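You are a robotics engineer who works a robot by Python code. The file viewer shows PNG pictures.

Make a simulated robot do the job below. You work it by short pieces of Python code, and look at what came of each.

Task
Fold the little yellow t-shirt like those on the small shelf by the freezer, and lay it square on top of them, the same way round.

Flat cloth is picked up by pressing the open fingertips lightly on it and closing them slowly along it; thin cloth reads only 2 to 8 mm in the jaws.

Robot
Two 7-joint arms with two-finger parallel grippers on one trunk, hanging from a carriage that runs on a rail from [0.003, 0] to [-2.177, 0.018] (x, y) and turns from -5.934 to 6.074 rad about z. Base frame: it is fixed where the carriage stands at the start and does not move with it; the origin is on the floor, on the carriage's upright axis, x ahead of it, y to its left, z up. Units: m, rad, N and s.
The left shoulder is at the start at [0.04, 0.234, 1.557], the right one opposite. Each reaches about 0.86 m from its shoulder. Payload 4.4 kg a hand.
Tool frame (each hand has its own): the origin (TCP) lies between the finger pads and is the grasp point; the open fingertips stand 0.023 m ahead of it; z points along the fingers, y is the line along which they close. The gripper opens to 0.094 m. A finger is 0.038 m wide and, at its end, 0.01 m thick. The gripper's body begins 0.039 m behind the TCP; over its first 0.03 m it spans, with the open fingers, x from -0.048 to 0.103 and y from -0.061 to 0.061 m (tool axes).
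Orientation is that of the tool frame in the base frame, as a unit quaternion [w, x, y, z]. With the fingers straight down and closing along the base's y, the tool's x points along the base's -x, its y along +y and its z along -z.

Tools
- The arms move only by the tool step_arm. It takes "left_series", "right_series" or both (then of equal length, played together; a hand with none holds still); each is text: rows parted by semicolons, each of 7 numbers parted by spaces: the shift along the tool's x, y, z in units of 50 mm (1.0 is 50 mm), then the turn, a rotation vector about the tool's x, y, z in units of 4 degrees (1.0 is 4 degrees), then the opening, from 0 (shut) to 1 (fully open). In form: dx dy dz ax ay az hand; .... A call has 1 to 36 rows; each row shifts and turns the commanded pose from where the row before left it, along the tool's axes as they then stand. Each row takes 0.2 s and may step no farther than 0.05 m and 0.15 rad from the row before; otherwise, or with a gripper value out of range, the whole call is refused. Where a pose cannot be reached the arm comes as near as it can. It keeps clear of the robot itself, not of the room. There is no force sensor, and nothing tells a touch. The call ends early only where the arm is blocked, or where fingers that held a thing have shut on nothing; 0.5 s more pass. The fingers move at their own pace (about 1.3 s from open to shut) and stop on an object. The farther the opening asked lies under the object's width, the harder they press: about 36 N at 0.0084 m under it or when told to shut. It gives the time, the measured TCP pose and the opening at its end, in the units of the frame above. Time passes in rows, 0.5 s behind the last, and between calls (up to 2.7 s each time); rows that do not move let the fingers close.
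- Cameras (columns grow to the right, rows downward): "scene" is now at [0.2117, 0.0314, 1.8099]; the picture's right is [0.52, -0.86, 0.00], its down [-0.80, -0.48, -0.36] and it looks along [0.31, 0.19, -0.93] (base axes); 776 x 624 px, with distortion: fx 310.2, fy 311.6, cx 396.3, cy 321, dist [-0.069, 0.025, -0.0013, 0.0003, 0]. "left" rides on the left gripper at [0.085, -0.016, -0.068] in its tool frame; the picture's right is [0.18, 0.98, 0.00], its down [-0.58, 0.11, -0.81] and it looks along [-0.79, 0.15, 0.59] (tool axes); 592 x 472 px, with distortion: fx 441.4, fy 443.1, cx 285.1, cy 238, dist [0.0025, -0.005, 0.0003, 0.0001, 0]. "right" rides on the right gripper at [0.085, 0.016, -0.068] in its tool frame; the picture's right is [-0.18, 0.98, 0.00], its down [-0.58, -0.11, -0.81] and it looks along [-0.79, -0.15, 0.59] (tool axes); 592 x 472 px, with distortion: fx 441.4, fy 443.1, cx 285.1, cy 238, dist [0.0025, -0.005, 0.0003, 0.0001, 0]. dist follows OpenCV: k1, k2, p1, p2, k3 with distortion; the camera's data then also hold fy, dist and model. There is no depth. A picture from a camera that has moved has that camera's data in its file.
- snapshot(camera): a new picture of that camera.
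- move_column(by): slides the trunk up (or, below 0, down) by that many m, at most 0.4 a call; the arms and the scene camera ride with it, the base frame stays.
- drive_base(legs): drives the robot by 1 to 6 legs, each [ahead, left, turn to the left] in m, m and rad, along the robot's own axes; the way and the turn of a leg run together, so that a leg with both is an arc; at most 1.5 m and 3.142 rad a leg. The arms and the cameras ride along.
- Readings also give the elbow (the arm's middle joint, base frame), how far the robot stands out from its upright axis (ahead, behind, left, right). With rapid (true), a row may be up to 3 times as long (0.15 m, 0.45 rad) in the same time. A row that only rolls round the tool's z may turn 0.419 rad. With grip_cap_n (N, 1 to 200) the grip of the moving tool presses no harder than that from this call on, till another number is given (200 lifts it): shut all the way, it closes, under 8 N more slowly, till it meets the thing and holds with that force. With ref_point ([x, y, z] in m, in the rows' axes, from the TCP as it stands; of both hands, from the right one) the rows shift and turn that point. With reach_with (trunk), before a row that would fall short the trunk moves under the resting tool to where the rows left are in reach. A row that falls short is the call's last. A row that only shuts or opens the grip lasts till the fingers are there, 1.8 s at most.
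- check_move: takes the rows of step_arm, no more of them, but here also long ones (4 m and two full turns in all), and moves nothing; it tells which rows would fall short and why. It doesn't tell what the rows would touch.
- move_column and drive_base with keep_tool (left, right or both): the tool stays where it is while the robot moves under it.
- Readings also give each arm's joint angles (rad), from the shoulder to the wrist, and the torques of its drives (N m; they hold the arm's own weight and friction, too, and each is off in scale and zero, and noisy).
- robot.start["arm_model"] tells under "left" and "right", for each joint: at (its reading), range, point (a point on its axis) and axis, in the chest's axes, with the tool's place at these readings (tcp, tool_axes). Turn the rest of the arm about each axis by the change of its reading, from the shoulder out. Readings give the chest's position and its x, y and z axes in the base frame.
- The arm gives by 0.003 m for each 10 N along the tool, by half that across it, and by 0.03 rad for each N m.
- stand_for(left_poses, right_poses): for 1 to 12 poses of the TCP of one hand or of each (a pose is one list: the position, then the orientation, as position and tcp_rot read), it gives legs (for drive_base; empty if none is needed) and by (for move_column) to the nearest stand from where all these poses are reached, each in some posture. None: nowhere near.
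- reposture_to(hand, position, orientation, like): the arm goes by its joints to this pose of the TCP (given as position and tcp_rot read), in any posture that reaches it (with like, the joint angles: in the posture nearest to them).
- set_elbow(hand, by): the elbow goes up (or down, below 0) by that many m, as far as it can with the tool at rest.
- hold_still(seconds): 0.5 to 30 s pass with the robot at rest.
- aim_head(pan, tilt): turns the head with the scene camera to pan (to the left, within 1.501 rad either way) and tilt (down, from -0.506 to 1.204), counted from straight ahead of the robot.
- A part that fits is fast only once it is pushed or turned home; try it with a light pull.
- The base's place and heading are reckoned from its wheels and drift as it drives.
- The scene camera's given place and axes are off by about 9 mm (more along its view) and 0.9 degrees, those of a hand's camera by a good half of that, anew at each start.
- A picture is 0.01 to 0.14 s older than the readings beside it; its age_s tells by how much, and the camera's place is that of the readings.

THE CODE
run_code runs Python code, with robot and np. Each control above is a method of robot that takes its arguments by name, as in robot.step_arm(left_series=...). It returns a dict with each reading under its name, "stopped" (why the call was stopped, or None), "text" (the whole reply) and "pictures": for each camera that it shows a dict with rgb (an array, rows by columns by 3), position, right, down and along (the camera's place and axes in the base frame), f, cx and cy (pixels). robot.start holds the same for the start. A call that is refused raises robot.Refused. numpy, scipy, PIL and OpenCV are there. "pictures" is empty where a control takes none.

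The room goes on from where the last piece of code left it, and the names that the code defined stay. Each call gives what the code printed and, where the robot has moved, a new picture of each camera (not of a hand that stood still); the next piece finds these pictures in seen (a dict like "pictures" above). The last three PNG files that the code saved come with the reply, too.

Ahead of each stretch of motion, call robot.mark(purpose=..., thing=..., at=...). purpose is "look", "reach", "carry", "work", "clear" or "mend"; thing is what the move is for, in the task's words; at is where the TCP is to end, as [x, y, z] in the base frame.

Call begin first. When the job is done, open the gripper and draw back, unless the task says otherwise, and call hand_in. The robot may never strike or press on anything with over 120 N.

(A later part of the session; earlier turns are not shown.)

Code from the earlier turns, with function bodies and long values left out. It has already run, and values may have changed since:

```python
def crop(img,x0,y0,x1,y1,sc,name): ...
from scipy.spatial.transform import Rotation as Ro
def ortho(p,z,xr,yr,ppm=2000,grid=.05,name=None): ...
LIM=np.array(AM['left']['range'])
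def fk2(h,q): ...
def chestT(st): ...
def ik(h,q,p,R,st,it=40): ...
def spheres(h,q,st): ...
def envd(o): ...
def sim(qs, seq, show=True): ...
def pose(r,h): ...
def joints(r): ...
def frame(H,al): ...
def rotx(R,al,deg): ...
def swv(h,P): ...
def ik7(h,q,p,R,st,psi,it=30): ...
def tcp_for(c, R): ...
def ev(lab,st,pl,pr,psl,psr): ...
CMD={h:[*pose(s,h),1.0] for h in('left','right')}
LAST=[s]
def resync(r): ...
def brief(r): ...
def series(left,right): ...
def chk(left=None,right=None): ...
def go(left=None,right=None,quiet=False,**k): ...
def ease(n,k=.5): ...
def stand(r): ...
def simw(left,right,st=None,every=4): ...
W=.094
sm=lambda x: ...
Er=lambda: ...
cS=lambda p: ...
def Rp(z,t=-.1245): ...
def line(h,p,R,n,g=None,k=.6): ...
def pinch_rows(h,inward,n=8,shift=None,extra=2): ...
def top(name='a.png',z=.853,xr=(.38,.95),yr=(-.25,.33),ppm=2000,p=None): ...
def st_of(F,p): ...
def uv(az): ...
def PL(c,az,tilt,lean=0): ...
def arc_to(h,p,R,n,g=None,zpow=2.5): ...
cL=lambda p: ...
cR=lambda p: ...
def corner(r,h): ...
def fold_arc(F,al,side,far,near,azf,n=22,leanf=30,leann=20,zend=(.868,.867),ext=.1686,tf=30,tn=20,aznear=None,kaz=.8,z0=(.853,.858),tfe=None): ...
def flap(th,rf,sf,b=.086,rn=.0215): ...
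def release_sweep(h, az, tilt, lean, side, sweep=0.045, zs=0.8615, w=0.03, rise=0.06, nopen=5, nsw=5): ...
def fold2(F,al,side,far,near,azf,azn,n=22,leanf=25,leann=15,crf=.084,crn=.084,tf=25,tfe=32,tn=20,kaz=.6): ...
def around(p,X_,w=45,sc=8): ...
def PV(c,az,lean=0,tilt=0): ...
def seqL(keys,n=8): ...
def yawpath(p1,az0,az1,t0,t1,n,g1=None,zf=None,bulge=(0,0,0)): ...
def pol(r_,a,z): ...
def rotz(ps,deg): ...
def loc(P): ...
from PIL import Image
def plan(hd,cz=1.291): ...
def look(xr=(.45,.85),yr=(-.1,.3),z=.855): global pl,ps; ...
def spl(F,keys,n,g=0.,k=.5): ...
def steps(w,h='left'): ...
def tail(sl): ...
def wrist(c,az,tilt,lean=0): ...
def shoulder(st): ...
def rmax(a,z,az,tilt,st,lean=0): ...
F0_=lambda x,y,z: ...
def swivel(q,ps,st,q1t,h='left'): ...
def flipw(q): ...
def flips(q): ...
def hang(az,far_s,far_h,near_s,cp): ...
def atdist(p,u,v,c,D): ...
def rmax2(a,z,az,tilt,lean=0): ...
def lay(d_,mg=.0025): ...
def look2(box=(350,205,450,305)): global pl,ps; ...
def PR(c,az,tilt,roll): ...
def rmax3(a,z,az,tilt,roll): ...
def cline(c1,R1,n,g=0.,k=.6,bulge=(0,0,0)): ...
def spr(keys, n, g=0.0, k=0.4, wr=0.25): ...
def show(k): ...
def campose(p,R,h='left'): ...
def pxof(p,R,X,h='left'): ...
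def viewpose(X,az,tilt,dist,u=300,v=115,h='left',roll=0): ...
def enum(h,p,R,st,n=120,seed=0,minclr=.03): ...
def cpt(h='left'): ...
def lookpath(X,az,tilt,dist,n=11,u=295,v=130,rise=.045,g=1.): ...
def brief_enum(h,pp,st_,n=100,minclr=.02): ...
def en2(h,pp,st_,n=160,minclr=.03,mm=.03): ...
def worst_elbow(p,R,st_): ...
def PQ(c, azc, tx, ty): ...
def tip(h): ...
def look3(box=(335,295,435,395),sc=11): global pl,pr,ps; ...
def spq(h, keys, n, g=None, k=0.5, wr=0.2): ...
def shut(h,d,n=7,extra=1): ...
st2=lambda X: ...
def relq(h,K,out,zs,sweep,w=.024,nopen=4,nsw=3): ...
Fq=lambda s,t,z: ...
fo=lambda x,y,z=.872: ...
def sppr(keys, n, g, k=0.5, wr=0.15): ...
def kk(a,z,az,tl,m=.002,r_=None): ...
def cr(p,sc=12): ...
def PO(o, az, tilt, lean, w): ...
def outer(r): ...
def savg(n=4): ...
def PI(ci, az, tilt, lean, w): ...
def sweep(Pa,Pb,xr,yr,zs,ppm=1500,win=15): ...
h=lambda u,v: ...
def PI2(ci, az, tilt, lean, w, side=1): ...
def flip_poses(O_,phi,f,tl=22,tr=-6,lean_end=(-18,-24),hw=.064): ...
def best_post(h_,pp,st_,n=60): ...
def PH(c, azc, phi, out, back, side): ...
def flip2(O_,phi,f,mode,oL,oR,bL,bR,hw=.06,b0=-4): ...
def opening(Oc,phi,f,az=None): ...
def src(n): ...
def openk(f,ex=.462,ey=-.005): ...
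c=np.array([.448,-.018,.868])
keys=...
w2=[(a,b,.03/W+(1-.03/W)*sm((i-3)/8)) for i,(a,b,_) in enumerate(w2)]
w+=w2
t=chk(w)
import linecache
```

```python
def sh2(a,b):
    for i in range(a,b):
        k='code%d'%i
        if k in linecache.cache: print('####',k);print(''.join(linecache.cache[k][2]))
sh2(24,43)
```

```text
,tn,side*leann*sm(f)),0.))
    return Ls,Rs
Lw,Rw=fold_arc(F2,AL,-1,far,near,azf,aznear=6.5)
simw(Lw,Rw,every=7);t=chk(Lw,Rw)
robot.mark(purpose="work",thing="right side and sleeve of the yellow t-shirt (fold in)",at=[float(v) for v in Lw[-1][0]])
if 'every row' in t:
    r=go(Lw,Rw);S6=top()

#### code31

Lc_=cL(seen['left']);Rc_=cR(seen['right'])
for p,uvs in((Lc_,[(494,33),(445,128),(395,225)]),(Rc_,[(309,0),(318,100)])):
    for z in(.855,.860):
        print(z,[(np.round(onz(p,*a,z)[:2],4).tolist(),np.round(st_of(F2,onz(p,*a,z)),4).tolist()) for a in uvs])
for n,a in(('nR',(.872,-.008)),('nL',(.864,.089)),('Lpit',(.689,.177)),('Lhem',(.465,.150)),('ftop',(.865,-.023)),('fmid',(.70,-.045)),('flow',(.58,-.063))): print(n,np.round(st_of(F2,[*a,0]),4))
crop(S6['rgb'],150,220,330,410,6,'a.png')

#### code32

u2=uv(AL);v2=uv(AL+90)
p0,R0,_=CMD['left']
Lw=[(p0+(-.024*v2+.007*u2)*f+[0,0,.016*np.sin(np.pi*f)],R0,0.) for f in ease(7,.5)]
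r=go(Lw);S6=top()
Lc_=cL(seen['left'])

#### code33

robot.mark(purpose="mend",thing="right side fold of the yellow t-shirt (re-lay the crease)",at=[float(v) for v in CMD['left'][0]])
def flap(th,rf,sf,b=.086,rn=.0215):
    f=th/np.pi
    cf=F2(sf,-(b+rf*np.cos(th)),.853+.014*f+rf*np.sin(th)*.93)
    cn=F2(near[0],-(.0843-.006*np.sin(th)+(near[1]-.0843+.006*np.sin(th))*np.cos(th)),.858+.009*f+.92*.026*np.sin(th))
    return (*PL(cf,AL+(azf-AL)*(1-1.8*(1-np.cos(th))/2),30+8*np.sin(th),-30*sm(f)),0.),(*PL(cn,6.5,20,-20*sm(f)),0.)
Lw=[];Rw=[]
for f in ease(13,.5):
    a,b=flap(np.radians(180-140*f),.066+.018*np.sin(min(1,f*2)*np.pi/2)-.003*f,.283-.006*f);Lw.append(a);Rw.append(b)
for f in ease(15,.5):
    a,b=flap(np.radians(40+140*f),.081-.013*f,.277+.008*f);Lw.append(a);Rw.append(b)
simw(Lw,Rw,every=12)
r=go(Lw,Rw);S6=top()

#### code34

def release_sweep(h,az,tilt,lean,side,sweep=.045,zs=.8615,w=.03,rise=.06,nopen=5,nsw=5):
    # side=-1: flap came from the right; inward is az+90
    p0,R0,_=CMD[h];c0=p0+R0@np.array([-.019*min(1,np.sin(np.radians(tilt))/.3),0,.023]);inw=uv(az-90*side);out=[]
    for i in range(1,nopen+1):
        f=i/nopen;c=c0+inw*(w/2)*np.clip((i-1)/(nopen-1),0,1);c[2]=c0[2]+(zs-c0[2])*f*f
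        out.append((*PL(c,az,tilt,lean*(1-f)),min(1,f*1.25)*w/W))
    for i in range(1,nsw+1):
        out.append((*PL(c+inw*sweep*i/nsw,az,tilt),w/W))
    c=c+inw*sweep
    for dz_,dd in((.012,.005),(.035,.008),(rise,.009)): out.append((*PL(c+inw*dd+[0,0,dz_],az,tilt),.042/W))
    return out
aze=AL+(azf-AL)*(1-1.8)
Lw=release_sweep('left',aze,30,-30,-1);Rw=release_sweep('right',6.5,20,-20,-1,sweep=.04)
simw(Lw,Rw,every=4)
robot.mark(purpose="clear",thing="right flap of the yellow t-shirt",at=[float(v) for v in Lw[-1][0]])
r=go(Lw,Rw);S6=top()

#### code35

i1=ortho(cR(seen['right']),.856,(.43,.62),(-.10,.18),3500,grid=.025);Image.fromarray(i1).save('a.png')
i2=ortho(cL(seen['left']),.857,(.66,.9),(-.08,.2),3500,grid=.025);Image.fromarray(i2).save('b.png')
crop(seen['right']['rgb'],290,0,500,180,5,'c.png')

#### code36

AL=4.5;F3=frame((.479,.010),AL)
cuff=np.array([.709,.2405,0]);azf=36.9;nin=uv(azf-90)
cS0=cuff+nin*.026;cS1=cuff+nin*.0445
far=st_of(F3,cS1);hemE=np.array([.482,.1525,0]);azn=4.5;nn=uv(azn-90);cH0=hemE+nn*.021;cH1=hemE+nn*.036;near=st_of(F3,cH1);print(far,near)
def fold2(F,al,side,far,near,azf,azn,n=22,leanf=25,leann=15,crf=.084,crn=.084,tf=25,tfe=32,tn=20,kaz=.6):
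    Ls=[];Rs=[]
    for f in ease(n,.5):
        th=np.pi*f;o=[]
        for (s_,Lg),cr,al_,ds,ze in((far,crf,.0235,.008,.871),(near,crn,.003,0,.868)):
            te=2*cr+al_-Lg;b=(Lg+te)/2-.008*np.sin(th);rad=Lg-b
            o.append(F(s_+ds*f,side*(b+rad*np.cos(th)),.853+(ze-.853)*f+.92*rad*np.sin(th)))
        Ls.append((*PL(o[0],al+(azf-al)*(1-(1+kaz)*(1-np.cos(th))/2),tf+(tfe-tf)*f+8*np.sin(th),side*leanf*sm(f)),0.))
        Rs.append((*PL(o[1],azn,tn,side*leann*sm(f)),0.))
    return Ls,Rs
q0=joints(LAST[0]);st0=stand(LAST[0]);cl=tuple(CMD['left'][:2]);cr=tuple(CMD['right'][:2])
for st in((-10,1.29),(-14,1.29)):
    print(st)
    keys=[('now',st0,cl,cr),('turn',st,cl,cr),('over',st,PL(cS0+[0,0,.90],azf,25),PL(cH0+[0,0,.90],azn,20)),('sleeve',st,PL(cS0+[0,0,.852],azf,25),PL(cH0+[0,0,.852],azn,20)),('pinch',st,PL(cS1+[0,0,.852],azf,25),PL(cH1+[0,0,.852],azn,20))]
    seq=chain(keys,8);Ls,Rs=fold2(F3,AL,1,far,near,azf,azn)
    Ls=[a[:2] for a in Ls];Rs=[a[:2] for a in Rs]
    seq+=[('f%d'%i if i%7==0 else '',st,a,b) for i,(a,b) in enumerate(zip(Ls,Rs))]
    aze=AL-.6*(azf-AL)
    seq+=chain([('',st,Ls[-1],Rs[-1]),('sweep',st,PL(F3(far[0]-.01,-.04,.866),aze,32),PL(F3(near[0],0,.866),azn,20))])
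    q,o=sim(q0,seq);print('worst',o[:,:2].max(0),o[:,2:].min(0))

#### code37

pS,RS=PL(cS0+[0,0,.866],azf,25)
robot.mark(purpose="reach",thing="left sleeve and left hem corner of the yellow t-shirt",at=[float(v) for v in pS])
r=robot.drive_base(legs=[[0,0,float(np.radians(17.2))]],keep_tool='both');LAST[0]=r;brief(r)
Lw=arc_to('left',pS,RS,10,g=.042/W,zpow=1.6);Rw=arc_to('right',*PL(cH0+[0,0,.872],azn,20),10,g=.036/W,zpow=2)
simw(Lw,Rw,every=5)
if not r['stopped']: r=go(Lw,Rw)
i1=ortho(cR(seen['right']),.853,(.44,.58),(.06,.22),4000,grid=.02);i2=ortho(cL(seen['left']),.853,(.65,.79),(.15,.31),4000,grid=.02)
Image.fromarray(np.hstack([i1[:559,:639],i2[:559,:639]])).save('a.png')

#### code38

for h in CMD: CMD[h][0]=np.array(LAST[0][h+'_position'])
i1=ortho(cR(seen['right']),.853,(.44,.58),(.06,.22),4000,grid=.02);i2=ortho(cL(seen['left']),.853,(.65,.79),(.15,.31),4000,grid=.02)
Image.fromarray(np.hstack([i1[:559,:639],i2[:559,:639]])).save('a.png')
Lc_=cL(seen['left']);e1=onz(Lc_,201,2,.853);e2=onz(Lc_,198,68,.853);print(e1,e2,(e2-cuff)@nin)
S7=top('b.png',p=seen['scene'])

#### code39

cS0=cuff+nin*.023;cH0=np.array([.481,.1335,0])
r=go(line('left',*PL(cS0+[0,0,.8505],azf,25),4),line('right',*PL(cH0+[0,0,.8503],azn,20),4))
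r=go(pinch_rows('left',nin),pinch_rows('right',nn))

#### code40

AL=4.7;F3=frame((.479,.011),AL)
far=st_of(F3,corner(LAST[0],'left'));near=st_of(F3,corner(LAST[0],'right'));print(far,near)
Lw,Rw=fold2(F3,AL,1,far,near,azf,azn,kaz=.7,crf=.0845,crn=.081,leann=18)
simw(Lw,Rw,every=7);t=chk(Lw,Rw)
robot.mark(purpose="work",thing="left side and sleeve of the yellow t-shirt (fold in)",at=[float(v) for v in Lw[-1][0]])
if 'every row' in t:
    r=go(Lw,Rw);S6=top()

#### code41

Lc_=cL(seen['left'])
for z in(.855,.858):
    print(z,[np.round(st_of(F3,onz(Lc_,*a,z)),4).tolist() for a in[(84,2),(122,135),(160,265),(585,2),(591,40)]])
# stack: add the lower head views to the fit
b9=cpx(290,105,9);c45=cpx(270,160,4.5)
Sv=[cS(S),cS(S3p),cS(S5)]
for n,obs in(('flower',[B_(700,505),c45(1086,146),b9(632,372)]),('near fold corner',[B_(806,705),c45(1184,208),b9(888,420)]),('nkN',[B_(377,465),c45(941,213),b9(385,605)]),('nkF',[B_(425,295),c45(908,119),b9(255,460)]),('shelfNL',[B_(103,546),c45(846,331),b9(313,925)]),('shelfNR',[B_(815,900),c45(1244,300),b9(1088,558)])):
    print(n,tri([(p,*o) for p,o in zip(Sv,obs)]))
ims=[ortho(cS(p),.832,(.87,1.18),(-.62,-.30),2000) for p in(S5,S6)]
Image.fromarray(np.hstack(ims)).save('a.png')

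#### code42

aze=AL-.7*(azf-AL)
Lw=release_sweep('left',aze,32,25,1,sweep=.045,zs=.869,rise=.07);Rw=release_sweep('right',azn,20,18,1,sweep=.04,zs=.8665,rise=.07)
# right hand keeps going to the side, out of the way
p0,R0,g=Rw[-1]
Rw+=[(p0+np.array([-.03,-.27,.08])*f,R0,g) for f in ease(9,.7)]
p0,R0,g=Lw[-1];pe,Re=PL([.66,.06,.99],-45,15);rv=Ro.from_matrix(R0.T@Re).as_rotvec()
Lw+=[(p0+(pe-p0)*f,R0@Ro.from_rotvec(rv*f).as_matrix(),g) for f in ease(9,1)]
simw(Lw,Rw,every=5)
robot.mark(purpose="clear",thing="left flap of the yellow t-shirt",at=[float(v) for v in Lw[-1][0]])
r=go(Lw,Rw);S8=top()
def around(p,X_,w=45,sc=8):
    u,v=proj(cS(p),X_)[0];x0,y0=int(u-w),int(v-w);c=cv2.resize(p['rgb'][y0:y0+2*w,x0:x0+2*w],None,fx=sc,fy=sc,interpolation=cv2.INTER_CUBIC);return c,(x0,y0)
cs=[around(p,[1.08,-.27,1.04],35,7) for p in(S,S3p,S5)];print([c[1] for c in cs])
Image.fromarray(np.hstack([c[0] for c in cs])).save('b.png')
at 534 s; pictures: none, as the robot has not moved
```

```python
r=LAST[0];st0=stand(r);q0=joints(r);hold=tuple(CMD['left'][:2])
def chainp(keys,n=6):
    # keys: (label, stand, Lpose or None, Rpose or None)
    seq=[]
    for a,b in zip(keys,keys[1:]):
        for i in range(1,n+1):
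            f=i/n;st=tuple(np.array(a[1])*(1-f)+np.array(b[1])*f);ps=[]
            for k in(2,3):
                if b[k] is None or a[k] is None: ps.append(None if b[k] is None else b[k]);continue
                rv=Ro.from_matrix(a[k][1].T@b[k][1]).as_rotvec()
                ps.append((a[k][0]*(1-f)+b[k][0]*f,a[k][1]@Ro.from_rotvec(rv*f).as_matrix()))
            seq.append((b[0] if i==n else '',st,*ps))
    return seq
for hv in (PQ((.62,-.03,.98),-50,0,-12),PQ((.66,-.05,1.0),-60,0,-15),PQ((.62,.0,.97),-30,0,-10),hold):
    keys=[('now',st0,hold,None),('hov',st0,hv,None),('up',(-77,1.42),hv,None),('-60',(-60,1.42),hv,None),('-45',(-45,1.42),hv,None),('-30',(-30,1.42),hv,None),('-12',(-12,1.42),hv,None)]
    seq=chainp(keys,8);q,o=sim(q0,seq);print('worst',o[:,:2].max(0),o[:,2:].min(0),max(worst_elbow(*s_[2],s_[1]) for s_ in seq));print()
```

```text
hov     err 0.000 0.000 arms 0.345 L lid 0.180 R table 0.268 elb [ 0.55 -0.05  1.47] [-0.4  -0.41  1.2 ] [-0.5  2.3 -1.1  2.1 -1.8 -0.4  1. ] [ 1.3  0.8 -1.5  2.   1.1 -1.3 -2.1]
up      err 0.000 0.000 arms 0.345 L lid 0.180 R table 0.386 elb [0.61 0.03 1.49] [-0.4  -0.41  1.35] [-0.6  1.9 -0.9  1.9 -1.3 -0.2  0.4] [ 1.3  0.8 -1.5  2.   1.1 -1.3 -2.1]
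-60     err 0.000 0.000 arms 0.345 L lid 0.180 R table 0.382 elb [0.59 0.07 1.48] [-0.27 -0.51  1.35] [-1.1  2.2 -0.2  1.8 -1.  -0.   0.2] [ 1.3  0.8 -1.5  2.   1.1 -1.3 -2.1]
-45     err 0.046 0.000 arms 0.345 L lid 0.223 R table 0.353 elb [0.56 0.12 1.51] [-0.12 -0.56  1.35] [-1.1  2.4 -0.   1.8 -0.8  0.1  0.1] [ 1.3  0.8 -1.5  2.   1.1 -1.3 -2.1]
-30     err 0.103 0.000 arms 0.345 L wall 0.164 R table 0.309 elb [0.51 0.21 1.53] [ 0.03 -0.58  1.35] [-1.1  2.5  0.3  1.8 -1.1  0.3  0.2] [ 1.3  0.8 -1.5  2.   1.1 -1.3 -2.1]
-12     err 0.207 0.000 arms 0.289 L wall 0.024 R table 0.282 elb [0.42 0.35 1.53] [ 0.2  -0.54  1.35] [-1.1  2.5  0.5  1.9 -1.3  0.4  0.3] [ 1.3  0.8 -1.5  2.   1.1 -1.3 -2.1]
worst [0.2072 0.    ] [0.2891 0.0238 0.2684] 0.313

hov     err 0.000 0.000 arms 0.345 L lid 0.199 R table 0.268 elb [ 0.54 -0.07  1.48] [-0.4  -0.41  1.2 ] [-0.6  2.4 -1.1  2.  -2.  -0.6  1.1] [ 1.3  0.8 -1.5  2.   1.1 -1.3 -2.1]
up      err 0.000 0.000 arms 0.345 L lid 0.199 R table 0.386 elb [0.6  0.01 1.5 ] [-0.4  -0.41  1.35] [-0.6  2.  -0.9  1.8 -1.9 -0.2  0.8] [ 1.3  0.8 -1.5  2.   1.1 -1.3 -2.1]
-60     err 0.000 0.000 arms 0.345 L lid 0.199 R table 0.382 elb [0.59 0.03 1.5 ] [-0.27 -0.51  1.35] [-1.1  2.3 -0.3  1.7 -2.  -0.2  1.1] [ 1.3  0.8 -1.5  2.   1.1 -1.3 -2.1]
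-45     err 0.087 0.000 arms 0.345 L wall 0.238 R table 0.353 elb [0.55 0.09 1.52] [-0.12 -0.56  1.35] [-1.1  2.5 -0.1  1.7 -2.8 -0.2  2. ] [ 1.3  0.8 -1.5  2.   1.1 -1.3 -2.1]
-30     err 0.142 0.000 arms 0.345 L wall 0.162 R table 0.309 elb [0.51 0.21 1.53] [ 0.03 -0.58  1.35] [-1.1  2.5  0.2  1.7 -2.8 -0.2  1.8] [ 1.3  0.8 -1.5  2.   1.1 -1.3 -2.1]
-12     err 0.283 0.000 arms 0.304 L wall 0.021 R table 0.282 elb [0.42 0.35 1.53] [ 0.2  -0.54  1.35] [-1.1  2.5  0.4  1.8 -2.8 -0.1  1.9] [ 1.3  0.8 -1.5  2.   1.1 -1.3 -2.1]
worst [0.2833 0.    ] [0.3038 0.0206 0.2684] 0.3

hov     err 0.000 0.000 arms 0.345 L lid 0.169 R table 0.268 elb [ 0.55 -0.05  1.46] [-0.4  -0.41  1.2 ] [-0.6  2.3 -1.2  2.1 -1.8 -0.4  1.3] [ 1.3  0.8 -1.5  2.   1.1 -1.3 -2.1]
up      err 0.000 0.000 arms 0.345 L lid 0.169 R table 0.386 elb [0.61 0.03 1.48] [-0.4  -0.41  1.35] [-0.6  1.9 -0.9  1.9 -1.3 -0.2  0.7] [ 1.3  0.8 -1.5  2.   1.1 -1.3 -2.1]
-60     err 0.000 0.000 arms 0.345 L lid 0.170 R table 0.382 elb [0.59 0.08 1.47] [-0.27 -0.51  1.35] [-1.1  2.1 -0.2  1.8 -1.  -0.   0.5] [ 1.3  0.8 -1.5  2.   1.1 -1.3 -2.1]
-45     err 0.074 0.000 arms 0.345 L wall 0.182 R table 0.353 elb [0.56 0.19 1.49] [-0.12 -0.56  1.35] [-1.1  2.2  0.1  1.8 -1.5  0.3  0.9] [ 1.3  0.8 -1.5  2.   1.1 -1.3 -2.1]
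-30     err 0.100 0.000 arms 0.345 L wall 0.163 R table 0.309 elb [0.51 0.21 1.53] [ 0.03 -0.58  1.35] [-1.1  2.5  0.2  1.8 -1.1  0.2  0.6] [ 1.3  0.8 -1.5  2.   1.1 -1.3 -2.1]
-12     err 0.199 0.000 arms 0.300 L wall 0.023 R table 0.282 elb [0.42 0.35 1.53] [ 0.2  -0.54  1.35] [-1.1  2.5  0.5  1.9 -1.3  0.4  0.6] [ 1.3  0.8 -1.5  2.   1.1 -1.3 -2.1]
worst [0.1991 0.    ] [0.3004 0.0228 0.2684] 0.328

hov     err 0.000 0.000 arms 0.345 L pegs 0.267 R table 0.268 elb [ 0.51 -0.02  1.53] [-0.4  -0.41  1.2 ] [-0.3  2.5 -1.2  2.1 -2.  -0.6  0.7] [ 1.3  0.8 -1.5  2.   1.1 -1.3 -2.1]
up      err 0.000 0.000 arms 0.345 L lid 0.275 R table 0.386 elb [0.59 0.05 1.56] [-0.4  -0.41  1.35] [-0.2  2.  -1.1  1.9 -1.8 -0.3  0.3] [ 1.3  0.8 -1.5  2.   1.1 -1.3 -2.1]
-60     err 0.000 0.000 arms 0.345 L wall 0.273 R table 0.382 elb [0.58 0.1  1.54] [-0.27 -0.51  1.35] [-0.8  2.2 -0.4  1.8 -2.1 -0.2  0.6] [ 1.3  0.8 -1.5  2.   1.1 -1.3 -2.1]
-45     err 0.000 0.000 arms 0.345 L wall 0.238 R table 0.353 elb [0.55 0.09 1.54] [-0.12 -0.56  1.35] [-1.1  2.5 -0.1  1.7 -2.1 -0.3  0.8] [ 1.3  0.8 -1.5  2.   1.1 -1.3 -2.1]
-30     err 0.098 0.000 arms 0.345 L wall 0.165 R table 0.309 elb [0.51 0.21 1.53] [ 0.03 -0.58  1.35] [-1.1  2.5  0.3  1.7 -2.8 -0.2  1.4] [ 1.3  0.8 -1.5  2.   1.1 -1.3 -2.1]
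-12     err 0.211 0.000 arms 0.270 L wall 0.023 R table 0.282 elb [0.42 0.35 1.53] [ 0.2  -0.54  1.35] [-1.1  2.5  0.5  1.8 -2.8 -0.1  1.3] [ 1.3  0.8 -1.5  2.   1.1 -1.3 -2.1]
worst [0.2115 0.    ] [0.2701 0.0232 0.2684] 0.309
at 534 s; pictures: none, as the robot has not moved
```

```python
def jline(h_,qa,qb,st_,n=12):
    out=[]
    for f in np.linspace(0,1,n+1):
        q_=np.array(qa)*(1-f)+np.array(qb)*f;sp=spheres(h_,q_,st_);d=envd(sp);k=min(d,key=d.get);out.append((sp[-1,:3].round(2).tolist(),k,round(float(d[k]),3)))
    return out
for zc,hv in ((1.48,PQ((.60,.0,.96),-40,0,-10)),(1.50,PQ((.62,.0,.97),-45,0,-10))):
    st_=(-77,zc)
    sols=enum('left',*hv,st_,n=150,minclr=.03)
    sols=[s for s in sols if s[1][1]<1.55 and s[0]>.15]
    seen_=set()
    for s in sols:
        key=tuple(np.round(np.array(s[1])/.35))
        if key in seen_: continue
        seen_.add(key)
        qq=dict(q0);qq['left']=np.array(s[1])
        seq=[('',(h_,zc),hv,None) for h_ in np.linspace(-77,-12,27)]
        q,o=sim(qq,seq,show=False)
        print(zc,s[:3],'->',q['left'].round(2),'err %.3f clr %.3f'%(o[:,0].max(),o[:,3].min()),spheres('left',q['left'],(-12,zc))[5,:3].round(2))
```

```text
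1.48 (0.2, [2.49, 1.52, 2.36, 1.76, -0.23, -0.11, -0.65], [0.61, 0.08, 1.47]) -> [ 2.95  2.55  2.55  2.03  0.74 -1.27 -2.98] err 0.356 clr -0.052 [0.09 0.42 1.16]
1.48 (0.19, [2.77, 1.53, 2.1, 1.76, -0.08, -0.11, -0.82], [0.61, 0.09, 1.46]) -> [ 2.95  2.55  2.55  2.03  0.74 -1.27 -2.98] err 0.356 clr -0.052 [0.09 0.42 1.16]
1.48 (0.17, [-0.98, 0.76, 0.49, 1.76, 1.06, -0.93, -2.78], [0.45, 0.27, 1.31]) -> [ 0.9   0.34 -1.33  1.02  1.14 -1.12 -2.98] err 0.000 clr 0.080 [0.39 0.25 1.26]
1.48 (0.19, [-0.96, 0.74, 0.5, 1.76, -2.09, 0.95, 0.34], [0.45, 0.27, 1.3]) -> [ 0.65  0.19 -0.7   1.02 -2.47  1.37 -0.05] err 0.000 clr 0.081 [0.34 0.22 1.2 ]
1.48 (0.19, [1.03, 0.38, 2.38, 1.76, 2.3, 1.33, -1.87], [0.46, -0.22, 1.29]) -> [ 1.38 -0.38  2.55  0.96  1.23  0.71 -1.06] err 0.010 clr 0.154 [0.4  0.03 1.39]
1.48 (0.17, [1.05, 0.4, 2.4, 1.76, -0.86, -1.3, 1.26], [0.46, -0.22, 1.29]) -> [ 1.38 -0.38  2.55  0.96 -1.91 -0.7   2.08] err 0.010 clr 0.154 [0.4  0.03 1.39]
1.48 (0.3, [-0.85, 0.59, 0.59, 1.76, -2.16, 1.11, 0.23], [0.41, 0.27, 1.26]) -> [ 0.63  0.15 -0.61  1.02 -2.54  1.4  -0.09] err 0.000 clr 0.091 [0.33 0.21 1.19]
1.48 (0.39, [-0.76, 0.49, 0.67, 1.76, -2.23, 1.23, 0.13], [0.38, 0.26, 1.23]) -> [ 0.6   0.12 -0.52  1.02 -2.62  1.43 -0.13] err 0.000 clr 0.107 [0.32 0.2  1.19]
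1.48 (0.37, [0.81, 0.2, 2.16, 1.76, 2.5, 1.55, -1.62], [0.39, -0.21, 1.22]) -> [ 1.38 -0.38  2.55  0.96  1.23  0.71 -1.06] err 0.010 clr 0.154 [0.4  0.03 1.39]
1.48 (0.43, [0.78, 0.18, 2.14, 1.76, -0.62, -1.57, 1.55], [0.38, -0.2, 1.21]) -> [ 1.38 -0.38  2.55  0.96 -1.91 -0.71  2.08] err 0.010 clr 0.154 [0.4  0.03 1.39]
1.48 (0.29, [0.73, 0.15, 2.09, 1.76, 2.57, 1.61, -1.54], [0.37, -0.19, 1.2]) -> [ 1.38 -0.38  2.55  0.96  1.23  0.71 -1.06] err 0.010 clr 0.154 [0.4  0.03 1.39]
1.48 (0.51, [-0.62, 0.34, 0.8, 1.76, -2.35, 1.4, -0.02], [0.34, 0.23, 1.19]) -> [ 0.57  0.05 -0.37  1.02 -2.75  1.46 -0.21] err 0.000 clr 0.124 [0.31 0.18 1.18]
1.48 (0.33, [0.62, 0.1, 1.99, 1.76, -0.47, -1.67, 1.72], [0.35, -0.17, 1.17]) -> [ 0.6  -0.38  0.52  1.02 -0.41 -1.46  2.43] err 0.000 clr 0.154 [0.28 0.05 1.2 ]
1.48 (0.29, [0.54, 0.06, 1.91, 1.76, -0.38, -1.72, 1.81], [0.33, -0.15, 1.16]) -> [ 0.6  -0.38  0.52  1.02 -0.41 -1.46  2.43] err 0.000 clr 0.154 [0.28 0.05 1.2 ]
1.48 (0.36, [-0.45, 0.21, 0.96, 1.76, -2.51, 1.56, -0.2], [0.31, 0.17, 1.15]) -> [ 0.55  0.   -0.27  1.02 -2.84  1.48 -0.27] err 0.000 clr 0.098 [0.3  0.17 1.18]
1.48 (0.28, [0.52, 0.06, 1.89, 1.76, -0.36, -1.73, 1.84], [0.33, -0.15, 1.15]) -> [ 0.6  -0.38  0.52  1.02 -0.41 -1.46  2.43] err 0.000 clr 0.154 [0.28 0.05 1.2 ]
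1.48 (0.31, [-0.4, 0.17, 1.01, 1.76, -2.55, 1.6, -0.26], [0.3, 0.16, 1.14]) -> [ 0.55  0.   -0.27  1.02 -2.84  1.48 -0.27] err 0.000 clr 0.092 [0.3  0.17 1.18]
1.48 (0.17, [-0.35, 0.14, 1.06, 1.76, 0.54, -1.63, 2.83], [0.29, 0.14, 1.13]) -> [ 0.54 -0.11 -0.06  1.02  0.1  -1.51  2.75] err 0.000 clr 0.089 [0.29 0.13 1.18]
1.48 (0.23, [0.37, 0.02, 1.75, 1.76, -0.21, -1.78, 2.01], [0.3, -0.1, 1.13]) -> [ 0.6  -0.38  0.52  1.02 -0.41 -1.46  2.43] err 0.000 clr 0.154 [0.28 0.05 1.2 ]
1.48 (0.22, [0.31, 0.01, 1.69, 1.76, -0.15, -1.79, 2.07], [0.3, -0.09, 1.12]) -> [ 0.6  -0.38  0.52  1.02 -0.41 -1.46  2.43] err 0.000 clr 0.154 [0.28 0.05 1.2 ]
1.48 (0.21, [-0.3, 0.12, 1.11, 1.76, -2.66, 1.66, -0.37], [0.29, 0.12, 1.12]) -> [ 0.55  0.   -0.27  1.02 -2.84  1.48 -0.27] err 0.000 clr 0.086 [0.3  0.17 1.18]
1.48 (0.21, [0.16, 0.0, 1.54, 1.76, 0.01, -1.8, 2.25], [0.28, -0.04, 1.11]) -> [ 0.6  -0.38  0.52  1.02 -0.41 -1.46  2.43] err 0.000 clr 0.148 [0.28 0.05 1.2 ]
1.5 (0.22, [-0.93, 0.78, 0.47, 1.67, -2.04, 0.92, 0.21], [0.46, 0.26, 1.32]) -> [ 0.71  0.15 -0.7   0.86 -2.45  1.3  -0.21] err 0.000 clr 0.092 [0.35 0.2  1.23]
1.5 (0.17, [1.03, 0.43, 2.4, 1.67, -0.88, -1.28, 1.22], [0.47, -0.21, 1.31]) -> [ 1.32 -0.38  2.44  0.86 -1.88 -0.75  2.05] err 0.000 clr 0.154 [0.39 0.03 1.39]
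1.5 (0.19, [1.0, 0.41, 2.37, 1.67, 2.28, 1.31, -1.9], [0.46, -0.21, 1.3]) -> [ 1.32 -0.38  2.44  0.86  1.26  0.75 -1.09] err 0.000 clr 0.154 [0.39 0.03 1.39]
1.5 (0.22, [0.98, 0.38, 2.34, 1.67, -0.84, -1.34, 1.27], [0.45, -0.21, 1.29]) -> [ 1.32 -0.38  2.44  0.85 -1.88 -0.75  2.05] err 0.000 clr 0.154 [0.39 0.03 1.39]
1.5 (0.34, [-0.81, 0.61, 0.59, 1.67, -2.14, 1.11, 0.08], [0.42, 0.26, 1.28]) -> [ 0.69  0.11 -0.59  0.86 -2.55  1.34 -0.25] err 0.000 clr 0.104 [0.34 0.19 1.23]
1.5 (0.31, [0.89, 0.31, 2.26, 1.67, -0.75, -1.43, 1.36], [0.43, -0.21, 1.26]) -> [ 1.32 -0.38  2.44  0.86 -1.88 -0.75  2.05] err 0.000 clr 0.154 [0.39 0.03 1.39]
1.5 (0.34, [0.86, 0.28, 2.23, 1.67, -0.72, -1.46, 1.39], [0.42, -0.21, 1.25]) -> [ 1.32 -0.38  2.44  0.85 -1.88 -0.75  2.05] err 0.000 clr 0.154 [0.39 0.03 1.39]
1.5 (0.39, [0.81, 0.25, 2.18, 1.67, 2.47, 1.5, -1.7], [0.41, -0.2, 1.24]) -> [ 1.32 -0.38  2.44  0.85  1.27  0.75 -1.09] err 0.000 clr 0.154 [0.39 0.03 1.39]
1.5 (0.52, [-0.59, 0.38, 0.8, 1.67, -2.34, 1.37, -0.14], [0.36, 0.22, 1.21]) -> [ 0.64  0.03 -0.36  0.86 -2.75  1.39 -0.35] err 0.000 clr 0.147 [0.33 0.17 1.22]
1.5 (0.29, [0.7, 0.18, 2.07, 1.67, 2.57, 1.58, -1.58], [0.38, -0.18, 1.21]) -> [ 1.32 -0.38  2.44  0.86  1.26  0.75 -1.09] err 0.000 clr 0.154 [0.39 0.03 1.39]
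1.5 (0.27, [0.69, 0.18, 2.06, 1.67, 2.59, 1.59, -1.57], [0.38, -0.18, 1.21]) -> [ 1.32 -0.38  2.44  0.86  1.26  0.75 -1.09] err 0.000 clr 0.154 [0.39 0.03 1.39]
1.5 (0.36, [0.59, 0.13, 1.97, 1.67, -0.46, -1.65, 1.68], [0.36, -0.16, 1.19]) -> [ 0.71 -0.38  0.7   0.85 -0.53 -1.35  2.31] err 0.000 clr 0.154 [0.31 0.05 1.25]
1.5 (0.46, [-0.52, 0.32, 0.86, 1.67, -2.4, 1.44, -0.21], [0.34, 0.2, 1.19]) -> [ 0.63 -0.01 -0.28  0.86 -2.82  1.4  -0.38] err 0.000 clr 0.136 [0.33 0.16 1.22]
1.5 (0.41, [-0.47, 0.28, 0.91, 1.67, -2.45, 1.49, -0.27], [0.33, 0.18, 1.18]) -> [ 0.63 -0.02 -0.26  0.86 -2.84  1.4  -0.39] err 0.000 clr 0.128 [0.32 0.16 1.22]
1.5 (0.32, [0.51, 0.1, 1.88, 1.67, -0.37, -1.69, 1.77], [0.34, -0.14, 1.17]) -> [ 0.71 -0.38  0.7   0.85 -0.53 -1.35  2.31] err 0.000 clr 0.154 [0.31 0.05 1.25]
1.5 (0.26, [-0.34, 0.2, 1.04, 1.67, 0.56, -1.59, 2.74], [0.31, 0.14, 1.15]) -> [ 0.62 -0.1  -0.06  0.86  0.12 -1.42  2.65] err 0.000 clr 0.114 [0.32 0.13 1.21]
1.5 (0.26, [0.33, 0.06, 1.71, 1.67, -0.18, -1.74, 1.97], [0.32, -0.09, 1.15]) -> [ 0.71 -0.38  0.7   0.85 -0.53 -1.35  2.31] err 0.000 clr 0.154 [0.31 0.05 1.25]
1.5 (0.21, [-0.28, 0.17, 1.1, 1.67, -2.65, 1.63, -0.47], [0.3, 0.12, 1.15]) -> [ 0.63 -0.02 -0.26  0.86 -2.84  1.4  -0.39] err 0.000 clr 0.110 [0.32 0.16 1.22]
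1.5 (0.25, [0.28, 0.06, 1.66, 1.67, -0.12, -1.75, 2.03], [0.31, -0.07, 1.14]) -> [ 0.71 -0.38  0.69  0.86 -0.53 -1.35  2.31] err 0.000 clr 0.154 [0.31 0.05 1.25]
1.5 (0.25, [0.14, 0.05, 1.52, 1.67, 0.03, -1.76, 2.19], [0.3, -0.03, 1.13]) -> [ 0.69 -0.35  0.61  0.86 -0.46 -1.37  2.35] err 0.000 clr 0.154 [0.31 0.06 1.24]
at 534 s; pictures: none, as the robot has not moved
```

```python
def swivel(h_,q_,pp,st_,dz,n=40):
    q_=np.array(q_,float);z0=spheres(h_,q_,st_)[5,2];prev=None
    for i in range(400):
        X,Rt,P,A=fk2(h_,q_);J=np.vstack([np.cross(A,X-P).T,.3*A.T]);nv=np.linalg.svd(J)[2][-1]
        if prev is None:
            za=spheres(h_,q_+.02*nv,st_)[5,2];nv=nv*np.sign((za-z0)*dz)
        else: nv=nv*np.sign(nv@prev)
        prev=nv;qn,e=ik(h_,q_+.03*nv,*pp,st_)
        if e>1e-3 or (np.minimum(qn-LIM[:,0],LIM[:,1]-qn).min()<.03): break
        q_=qn
        if (spheres(h_,q_,st_)[5,2]-z0)*np.sign(dz)>=abs(dz): break
    return q_
for zc in(1.42,1.46):
  for hv in (PQ((.62,-.03,.98),-50,0,-12),PQ((.62,-.03,.98),-50,0,0),PQ((.60,.0,.97),-30,5,0)):
    keys=[('now',st0,hold,None),('',st0,hv,None),('',(-77,zc),hv,None)]
    qa,o=sim(q0,chainp(keys,8),show=False)
    for dz in(0,-.04,-.08):
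        qq=dict(qa)
        if dz: qq['left']=swivel('left',qa['left'],hv,(-77,zc),dz)
        seq=[('',(h_,zc),hv,None) for h_ in np.linspace(-77,-12,66)]
        q,o=sim(qq,seq,show=False)
        print(zc,dz,qq['left'].round(2),spheres('left',qq['left'],(-77,zc))[5,:3].round(2),'->',q['left'].round(2),'err %.3f clr %.3f'%(o[:,0].max(),o[:,3].min()),spheres('left',q['left'],(-12,zc))[5,:3].round(2))
```

```text
1.42 0 [-0.61  1.89 -0.88  1.89 -1.26 -0.16  0.36] [0.61 0.03 1.49] -> [-1.13  2.55  0.54  1.87 -1.27  0.41  0.26] err 0.207 clr 0.024 [0.42 0.35 1.53]
1.42 -0.04 [ 1.    1.84 -2.07  1.89  1.33 -0.32 -2.53] [0.58 0.16 1.45] -> [ 1.28  0.35 -1.86  1.15  1.57 -0.93 -2.98] err 0.008 clr 0.105 [0.45 0.25 1.31]
1.42 -0.08 [ 1.5   1.96 -2.37  1.89  1.32 -0.54 -2.67] [0.55 0.21 1.41] -> [ 1.28  0.35 -1.86  1.15  1.57 -0.93 -2.98] err 0.008 clr 0.124 [0.45 0.25 1.31]
1.42 0 [-0.53  1.87 -0.82  1.89 -1.86  0.21  0.97] [0.61 0.03 1.49] -> [ 0.86  0.17 -0.91  1.02 -2.41  1.56 -0.04] err 0.000 clr 0.110 [0.39 0.2  1.19]
1.42 -0.04 [ 0.82  1.77 -1.85  1.89 -1.83  0.56  0.71] [0.59 0.14 1.45] -> [ 1.18  0.26 -1.63  1.02 -1.82  1.24  0.15] err 0.000 clr 0.127 [0.44 0.22 1.28]
1.42 -0.08 [ 1.51  1.88 -2.35  1.89 -1.89  0.78  0.61] [0.57 0.19 1.4 ] -> [ 1.38  0.2  -2.08  1.02 -1.44  1.01  0.17] err 0.000 clr 0.154 [0.45 0.19 1.33]
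1.42 0 [-1.13  2.11 -0.61  1.98 -0.65 -0.34  0.34] [ 0.6  -0.08  1.47] -> [-1.13  2.55  0.53  1.92  1.55 -0.54 -2.26] err 0.203 clr 0.024 [0.42 0.35 1.53]
1.42 -0.04 [-1.13  2.11 -0.61  1.98 -0.65 -0.34  0.34] [ 0.6  -0.08  1.47] -> [-1.13  2.55  0.53  1.92  1.55 -0.54 -2.26] err 0.203 clr 0.024 [0.42 0.35 1.53]
1.42 -0.08 [-1.13  2.11 -0.61  1.98 -0.65 -0.34  0.34] [ 0.6  -0.08  1.47] -> [-1.13  2.55  0.53  1.92  1.55 -0.54 -2.26] err 0.203 clr 0.024 [0.42 0.35 1.53]
1.46 0 [-0.8   1.79 -0.67  1.8  -1.1  -0.14  0.18] [0.61 0.04 1.49] -> [-1.13  2.55  0.49  1.88  1.84 -0.36 -2.87] err 0.236 clr 0.023 [0.42 0.35 1.57]
1.46 -0.04 [ 1.42  1.8  -2.49  1.8   1.28 -0.33 -2.54] [0.58 0.16 1.45] -> [ 1.3   0.3  -2.04  1.07  1.67 -0.79 -2.98] err 0.024 clr 0.134 [0.45 0.23 1.35]
1.46 -0.08 [ 1.49  1.82 -2.53  1.8   1.28 -0.36 -2.56] [0.58 0.17 1.44] -> [ 1.3   0.3  -2.04  1.07  1.67 -0.79 -2.98] err 0.024 clr 0.134 [0.45 0.23 1.35]
1.46 0 [-0.55  1.72 -0.74  1.8  -1.89  0.3   0.92] [0.61 0.06 1.48] -> [ 0.86  0.14 -0.96  0.9  -2.4   1.45 -0.07] err 0.000 clr 0.119 [0.38 0.18 1.23]
1.46 -0.04 [ 1.49  1.75 -2.49  1.8  -1.89  0.6   0.69] [0.59 0.15 1.44] -> [ 1.32  0.15 -2.13  0.9  -1.39  0.95  0.1 ] err 0.000 clr 0.154 [0.44 0.17 1.35]
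1.46 -0.08 [ 1.53  1.76 -2.53  1.8  -1.9   0.62  0.68] [0.59 0.15 1.44] -> [ 1.32  0.14 -2.16  0.9  -1.37  0.94  0.1 ] err 0.000 clr 0.154 [0.44 0.17 1.35]
1.46 0 [-1.13  1.9  -0.45  1.89 -0.09 -0.27 -0.37] [ 0.61 -0.01  1.48] -> [-1.13  2.55  0.48  1.93  1.5  -0.48 -2.23] err 0.231 clr 0.022 [0.42 0.35 1.57]
1.46 -0.04 [-1.13  1.9  -0.45  1.89 -0.09 -0.27 -0.37] [ 0.61 -0.01  1.48] -> [-1.13  2.55  0.48  1.93  1.5  -0.48 -2.23] err 0.231 clr 0.022 [0.42 0.35 1.57]
1.46 -0.08 [-1.13  1.9  -0.45  1.89 -0.09 -0.27 -0.37] [ 0.61 -0.01  1.48] -> [-1.13  2.55  0.48  1.93  1.5  -0.48 -2.23] err 0.231 clr 0.022 [0.42 0.35 1.57]
at 534 s; pictures: none, as the robot has not moved
```

```python
hv=PQ((.62,-.03,.98),-50,0,0)
keys=[('now',st0,hold,None),('',st0,hv,None),('',(-77,1.42),hv,None)]
qa,o=sim(q0,chainp(keys,8),show=False);qa['left']=swivel('left',qa['left'],hv,(-77,1.42),-.06)
def rpose(q_,st_):
    X,R,P,A=fk2('right',q_);Rb,tb=chestT(st_);return Rb@X+tb,Rb@R
for hd in(-12,-20):
    st_=(hd,1.42)
    qb,o=sim(qa,[('',(h_,1.42),hv,None) for h_ in np.linspace(-77,hd,66)],show=False)
    rp=rpose(qb['right'],st_);print(hd,rp[0].round(3),rp[1].round(2).tolist())
    Lw_=PQ((.60,.11,.97),15,8,-8)
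    keys=[('now',st_,hv,rp),
     ('hov',st_,Lw_,PQ((.54,-.03,.93),10,15,15)),
     ('pinR',st_,Lw_,PQ((.545,-.018,.862),20,15,15)),
     ('unf',st_,PQ((.535,.07,.93),25,5,-5),PQ((.52,-.09,.91),-35,15,10)),
     ('pinL',st_,PQ((.527,.058,.857),30,5,-5),PQ((.52,-.09,.91),-35,15,10)),
     ('spr',st_,PQ((.53,.13,.98),60,10,8),PQ((.53,-.10,.98),-65,15,0)),
     ('hang',st_,PQ((.77,.15,1.23),68,35,8),PQ((.77,-.10,1.23),-70,35,-5)),
     ('mid',st_,PQ((.62,.15,1.04),68,25,10),PQ((.62,-.10,1.04),-70,25,-5)),
     ('down',st_,PQ((.465,.15,.862),68,12,12),PQ((.465,-.10,.862),-70,15,-5)),
     ('up',st_,PQ((.46,.15,.92),60,8,12),PQ((.46,-.10,.92),-60,12,-5))]
    seq=chainp(keys,10);q,o=sim(qb,seq);print('worst',o[:,:2].max(0),o[:,2:].min(0),max(worst_elbow(*s_[2],s_[1]) for s_ in seq));print()
```

```text
-12 [ 0.463 -0.281  1.186] [[0.94, 0.04, 0.35], [0.03, -1.0, 0.02], [0.35, -0.01, -0.94]]
hov     err 0.000 0.000 arms 0.079 L wall 0.009 R lid 0.123 elb [0.42 0.37 1.33] [ 0.29 -0.31  1.21] [ 1.3  0.7 -1.9  1.5 -1.8  0.8  1.4] [ 1.   0.1 -1.6  1.2  1.  -0.9 -2.3]
pinR    err 0.000 0.000 arms 0.088 L wall 0.009 R lid 0.057 elb [0.42 0.37 1.33] [ 0.29 -0.26  1.19] [ 1.3  0.7 -1.9  1.5 -1.8  0.8  1.4] [ 0.9 -0.  -1.7  0.9  1.  -0.8 -2.6]
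unf     err 0.000 0.000 arms 0.062 L wall 0.036 R table 0.097 elb [0.42 0.34 1.3 ] [ 0.26 -0.35  1.18] [ 1.2  0.6 -2.   1.5 -2.   0.9  1.8] [ 0.9  0.2 -1.5  1.3  0.8 -1.  -1.6]
pinL    err 0.000 0.000 arms 0.062 L lid 0.058 R table 0.097 elb [0.41 0.31 1.25] [ 0.26 -0.35  1.18] [ 1.1  0.5 -2.   1.3 -2.   0.8  1.9] [ 0.9  0.2 -1.5  1.3  0.8 -1.  -1.6]
spr     err 0.000 0.000 arms 0.094 L wall -0.003 R table 0.150 elb [0.41 0.38 1.32] [ 0.27 -0.35  1.19] [ 1.3  0.7 -1.9  1.7 -2.1  1.2  2.5] [ 0.9  0.2 -1.3  1.4  0.7 -1.4 -1. ]
hang    err 0.000 0.000 arms 0.086 L wall 0.018 R lid 0.403 elb [0.44 0.36 1.43] [ 0.36 -0.21  1.37] [ 1.6  0.7 -1.7  1.4 -2.1  1.2  2.2] [ 1.4 -0.2 -1.2  0.5  0.7 -1.1 -1.4]
mid     err 0.000 0.000 arms 0.092 L wall -0.011 R lid 0.225 elb [0.42 0.39 1.35] [ 0.31 -0.31  1.23] [ 1.3  0.7 -1.9  1.7 -2.3  1.2  2.6] [ 1.   0.1 -1.3  1.2  0.6 -1.3 -1. ]
down    err 0.000 0.000 arms 0.091 L wall 0.013 R table 0.016 elb [0.39 0.36 1.25] [ 0.23 -0.33  1.14] [ 1.   0.6 -2.   1.7 -2.4  1.2  2.8] [ 0.7  0.2 -1.5  1.3  0.5 -1.3 -0.9]
up      err 0.000 0.000 arms 0.091 L wall -0.004 R table 0.068 elb [0.4  0.38 1.28] [ 0.24 -0.35  1.17] [ 1.1  0.7 -2.   1.8 -2.3  1.2  2.7] [ 0.8  0.2 -1.5  1.5  0.6 -1.4 -1. ]
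worst [0.0001 0.0002] [ 0.0565 -0.0112  0.0161] 0.423

-20 [ 0.42  -0.342  1.186] [[0.93, -0.1, 0.35], [-0.1, -0.99, -0.03], [0.35, -0.01, -0.94]]
hov     err 0.000 0.000 arms 0.079 L wall 0.002 R lid 0.123 elb [0.44 0.37 1.34] [ 0.27 -0.29  1.21] [ 1.3  0.9 -1.9  1.6 -1.9  0.8  1.5] [ 1.  -0.1 -1.6  1.   1.  -0.9 -2.5]
pinR    err 0.000 0.000 arms 0.088 L wall 0.002 R lid 0.057 elb [0.44 0.37 1.34] [ 0.26 -0.22  1.19] [ 1.3  0.9 -1.9  1.6 -1.9  0.8  1.5] [ 0.9 -0.2 -1.6  0.6  1.1 -0.7 -2.9]
unf     err 0.000 0.000 arms 0.062 L wall 0.032 R table 0.097 elb [0.45 0.34 1.3 ] [ 0.24 -0.33  1.19] [ 1.2  0.8 -1.9  1.7 -2.1  0.9  1.9] [ 0.9  0.1 -1.5  1.1  0.9 -1.  -1.7]
pinL    err 0.000 0.000 arms 0.062 L lid 0.058 R table 0.097 elb [0.44 0.31 1.26] [ 0.24 -0.33  1.19] [ 1.1  0.7 -1.9  1.5 -2.1  0.8  2. ] [ 0.9  0.1 -1.5  1.1  0.9 -1.  -1.7]
spr     err 0.000 0.000 arms 0.094 L wall -0.007 R table 0.150 elb [0.43 0.38 1.32] [ 0.25 -0.33  1.2 ] [ 1.2  0.9 -1.9  1.9 -2.2  1.2  2.6] [ 0.9  0.  -1.4  1.3  0.7 -1.3 -1.1]
hang    err 0.000 0.022 arms 0.095 L wall 0.002 R lid 0.402 elb [0.45 0.37 1.42] [ 0.33 -0.19  1.4 ] [ 1.6  0.9 -1.7  1.5 -2.2  1.2  2.3] [ 1.5 -0.4 -1.6  0.4  1.2 -1.  -1.4]
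mid     err 0.000 0.000 arms 0.095 L wall -0.019 R lid 0.225 elb [0.44 0.39 1.35] [ 0.31 -0.29  1.3 ] [ 1.3  0.9 -1.8  1.8 -2.4  1.2  2.7] [ 1.3 -0.1 -1.7  1.   0.9 -1.1 -0.9]
down    err 0.000 0.000 arms 0.095 L wall 0.014 R table 0.016 elb [0.41 0.36 1.25] [ 0.25 -0.31  1.2 ] [ 1.   0.8 -1.9  1.7 -2.5  1.2  2.9] [ 1.   0.  -1.9  1.2  0.8 -1.1 -0.7]
up      err 0.000 0.000 arms 0.096 L wall -0.004 R table 0.068 elb [0.42 0.38 1.29] [ 0.27 -0.34  1.24] [ 1.1  0.9 -2.   1.9 -2.3  1.2  2.7] [ 1.1  0.1 -1.9  1.4  0.9 -1.2 -0.9]
worst [0.0001 0.0216] [ 0.0565 -0.0198  0.0161] 0.428
at 534 s; pictures: none, as the robot has not moved
```

```python
def keysA(st_,hv,rp,yc=.025,tyl=10):
    Lw_=PQ((.60,.10,.97),15,8,-5)
    return [('now',st_,hv,rp),
     ('hov',st_,Lw_,PQ((.54,-.03,.93),10,15,15)),
     ('',st_,Lw_,PQ((.545,-.018,.862),20,15,15)),
     ('',st_,PQ((.535,.07,.93),25,5,-3),PQ((.52,-.09,.91),-35,15,10)),
     ('pinL',st_,PQ((.527,.058,.857),30,5,-3),PQ((.52,-.09,.91),-35,15,10)),
     ('spr',st_,PQ((.55,yc+.105,.98),60,10,tyl),PQ((.55,yc-.125,.98),-65,15,0)),
     ('hang',st_,PQ((.76,yc+.125,1.23),68,35,tyl),PQ((.76,yc-.125,1.23),-70,38,0)),
     ('mid',st_,PQ((.61,yc+.125,1.04),68,22,tyl),PQ((.61,yc-.125,1.04),-70,25,0)),
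     ('down',st_,PQ((.465,yc+.125,.862),68,8,tyl),PQ((.465,yc-.125,.862),-70,12,0)),
     ('up',st_,PQ((.46,yc+.125,.92),60,5,tyl),PQ((.46,yc-.125,.92),-60,10,0))]
hv=PQ((.62,-.02,.98),-15,5,-5)
for st_ in((-10,1.42),(-10,1.36)):
    qr=dict(q0);rp=rpose(q0['right'],st_)
    sols=[s for s in enum('left',*hv,st_,n=160,minclr=.02) if s[1][5]<0 and s[1][4]>-.6 and s[1][2]<.3 and s[1][1]<1.5]
    sols.sort(key=lambda s:s[1][2]);last=-9
    for s in sols:
        if s[1][2]-last<.3: continue
        last=s[1][2];qr['left']=np.array(s[1])
        seq=chainp(keysA(st_,hv,rp),10);q,o=sim(qr,seq,show=False)
        print(st_,s[1],s[2],'err',o[:,:2].max(0).round(3),'clr',o[:,2:].min(0).round(3),q['left'].round(1))
```

```text
(-10, 1.42) [1.53, 0.13, -2.42, 1.12, 1.95, -0.68, -2.36] [0.45, 0.19, 1.38] err [0. 0.] clr [0.054 0.027 0.02 ] [ 1.5  0.4 -2.5  1.8  1.1 -0.8 -0.3]
(-10, 1.42) [1.12, 0.31, -1.54, 1.12, 1.19, -1.18, -2.36] [0.42, 0.25, 1.26] err [0. 0.] clr [ 0.054 -0.031  0.02 ] [ 0.8  0.7 -1.5  1.8  0.8 -1.4 -0.8]
(-10, 1.42) [0.83, 0.2, -0.92, 1.13, 0.73, -1.46, -2.56] [0.37, 0.22, 1.18] err [0. 0.] clr [ 0.054 -0.04   0.02 ] [ 0.3  0.5 -0.7  1.8  0.3 -1.7 -1.3]
(-10, 1.42) [0.62, -0.13, -0.2, 1.12, 0.05, -1.64, -2.98] [0.31, 0.13, 1.14] err [0. 0.] clr [0.05  0.027 0.02 ] [ 0.1 -0.2  0.1  1.8 -0.4 -1.7 -2.1]
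(-10, 1.36) [1.68, 0.15, -2.46, 1.25, 2.01, -0.69, -2.34] [0.45, 0.19, 1.38] err [0. 0.] clr [0.054 0.027 0.02 ] [ 1.7  0.5 -2.5  1.9  1.2 -0.9 -0.3]
(-10, 1.36) [1.19, 0.36, -1.49, 1.26, 1.2, -1.29, -2.31] [0.43, 0.27, 1.23] err [0. 0.] clr [ 0.054 -0.045  0.02 ] [ 0.9  0.8 -1.4  1.9  0.9 -1.5 -0.7]
(-10, 1.36) [1.0, 0.31, -1.15, 1.25, 0.97, -1.47, -2.41] [0.4, 0.26, 1.17] err [0. 0.] clr [ 0.054 -0.029  0.02 ] [ 0.5  0.7 -1.   1.9  0.6 -1.8 -1. ]
(-10, 1.36) [0.84, 0.21, -0.83, 1.26, 0.71, -1.63, -2.55] [0.38, 0.23, 1.13] err [0. 0.] clr [ 0.054 -0.061  0.02 ] [ 0.3  0.4 -0.6  1.9  0.3 -1.9 -1.3]
(-10, 1.36) [0.65, -0.15, -0.19, 1.25, 0.04, -1.8, -2.98] [0.31, 0.12, 1.08] err [0. 0.] clr [ 0.05  -0.016  0.02 ] [ 0.1 -0.2  0.1  1.9 -0.4 -1.9 -2.1]
at 534 s; pictures: none, as the robot has not moved
```

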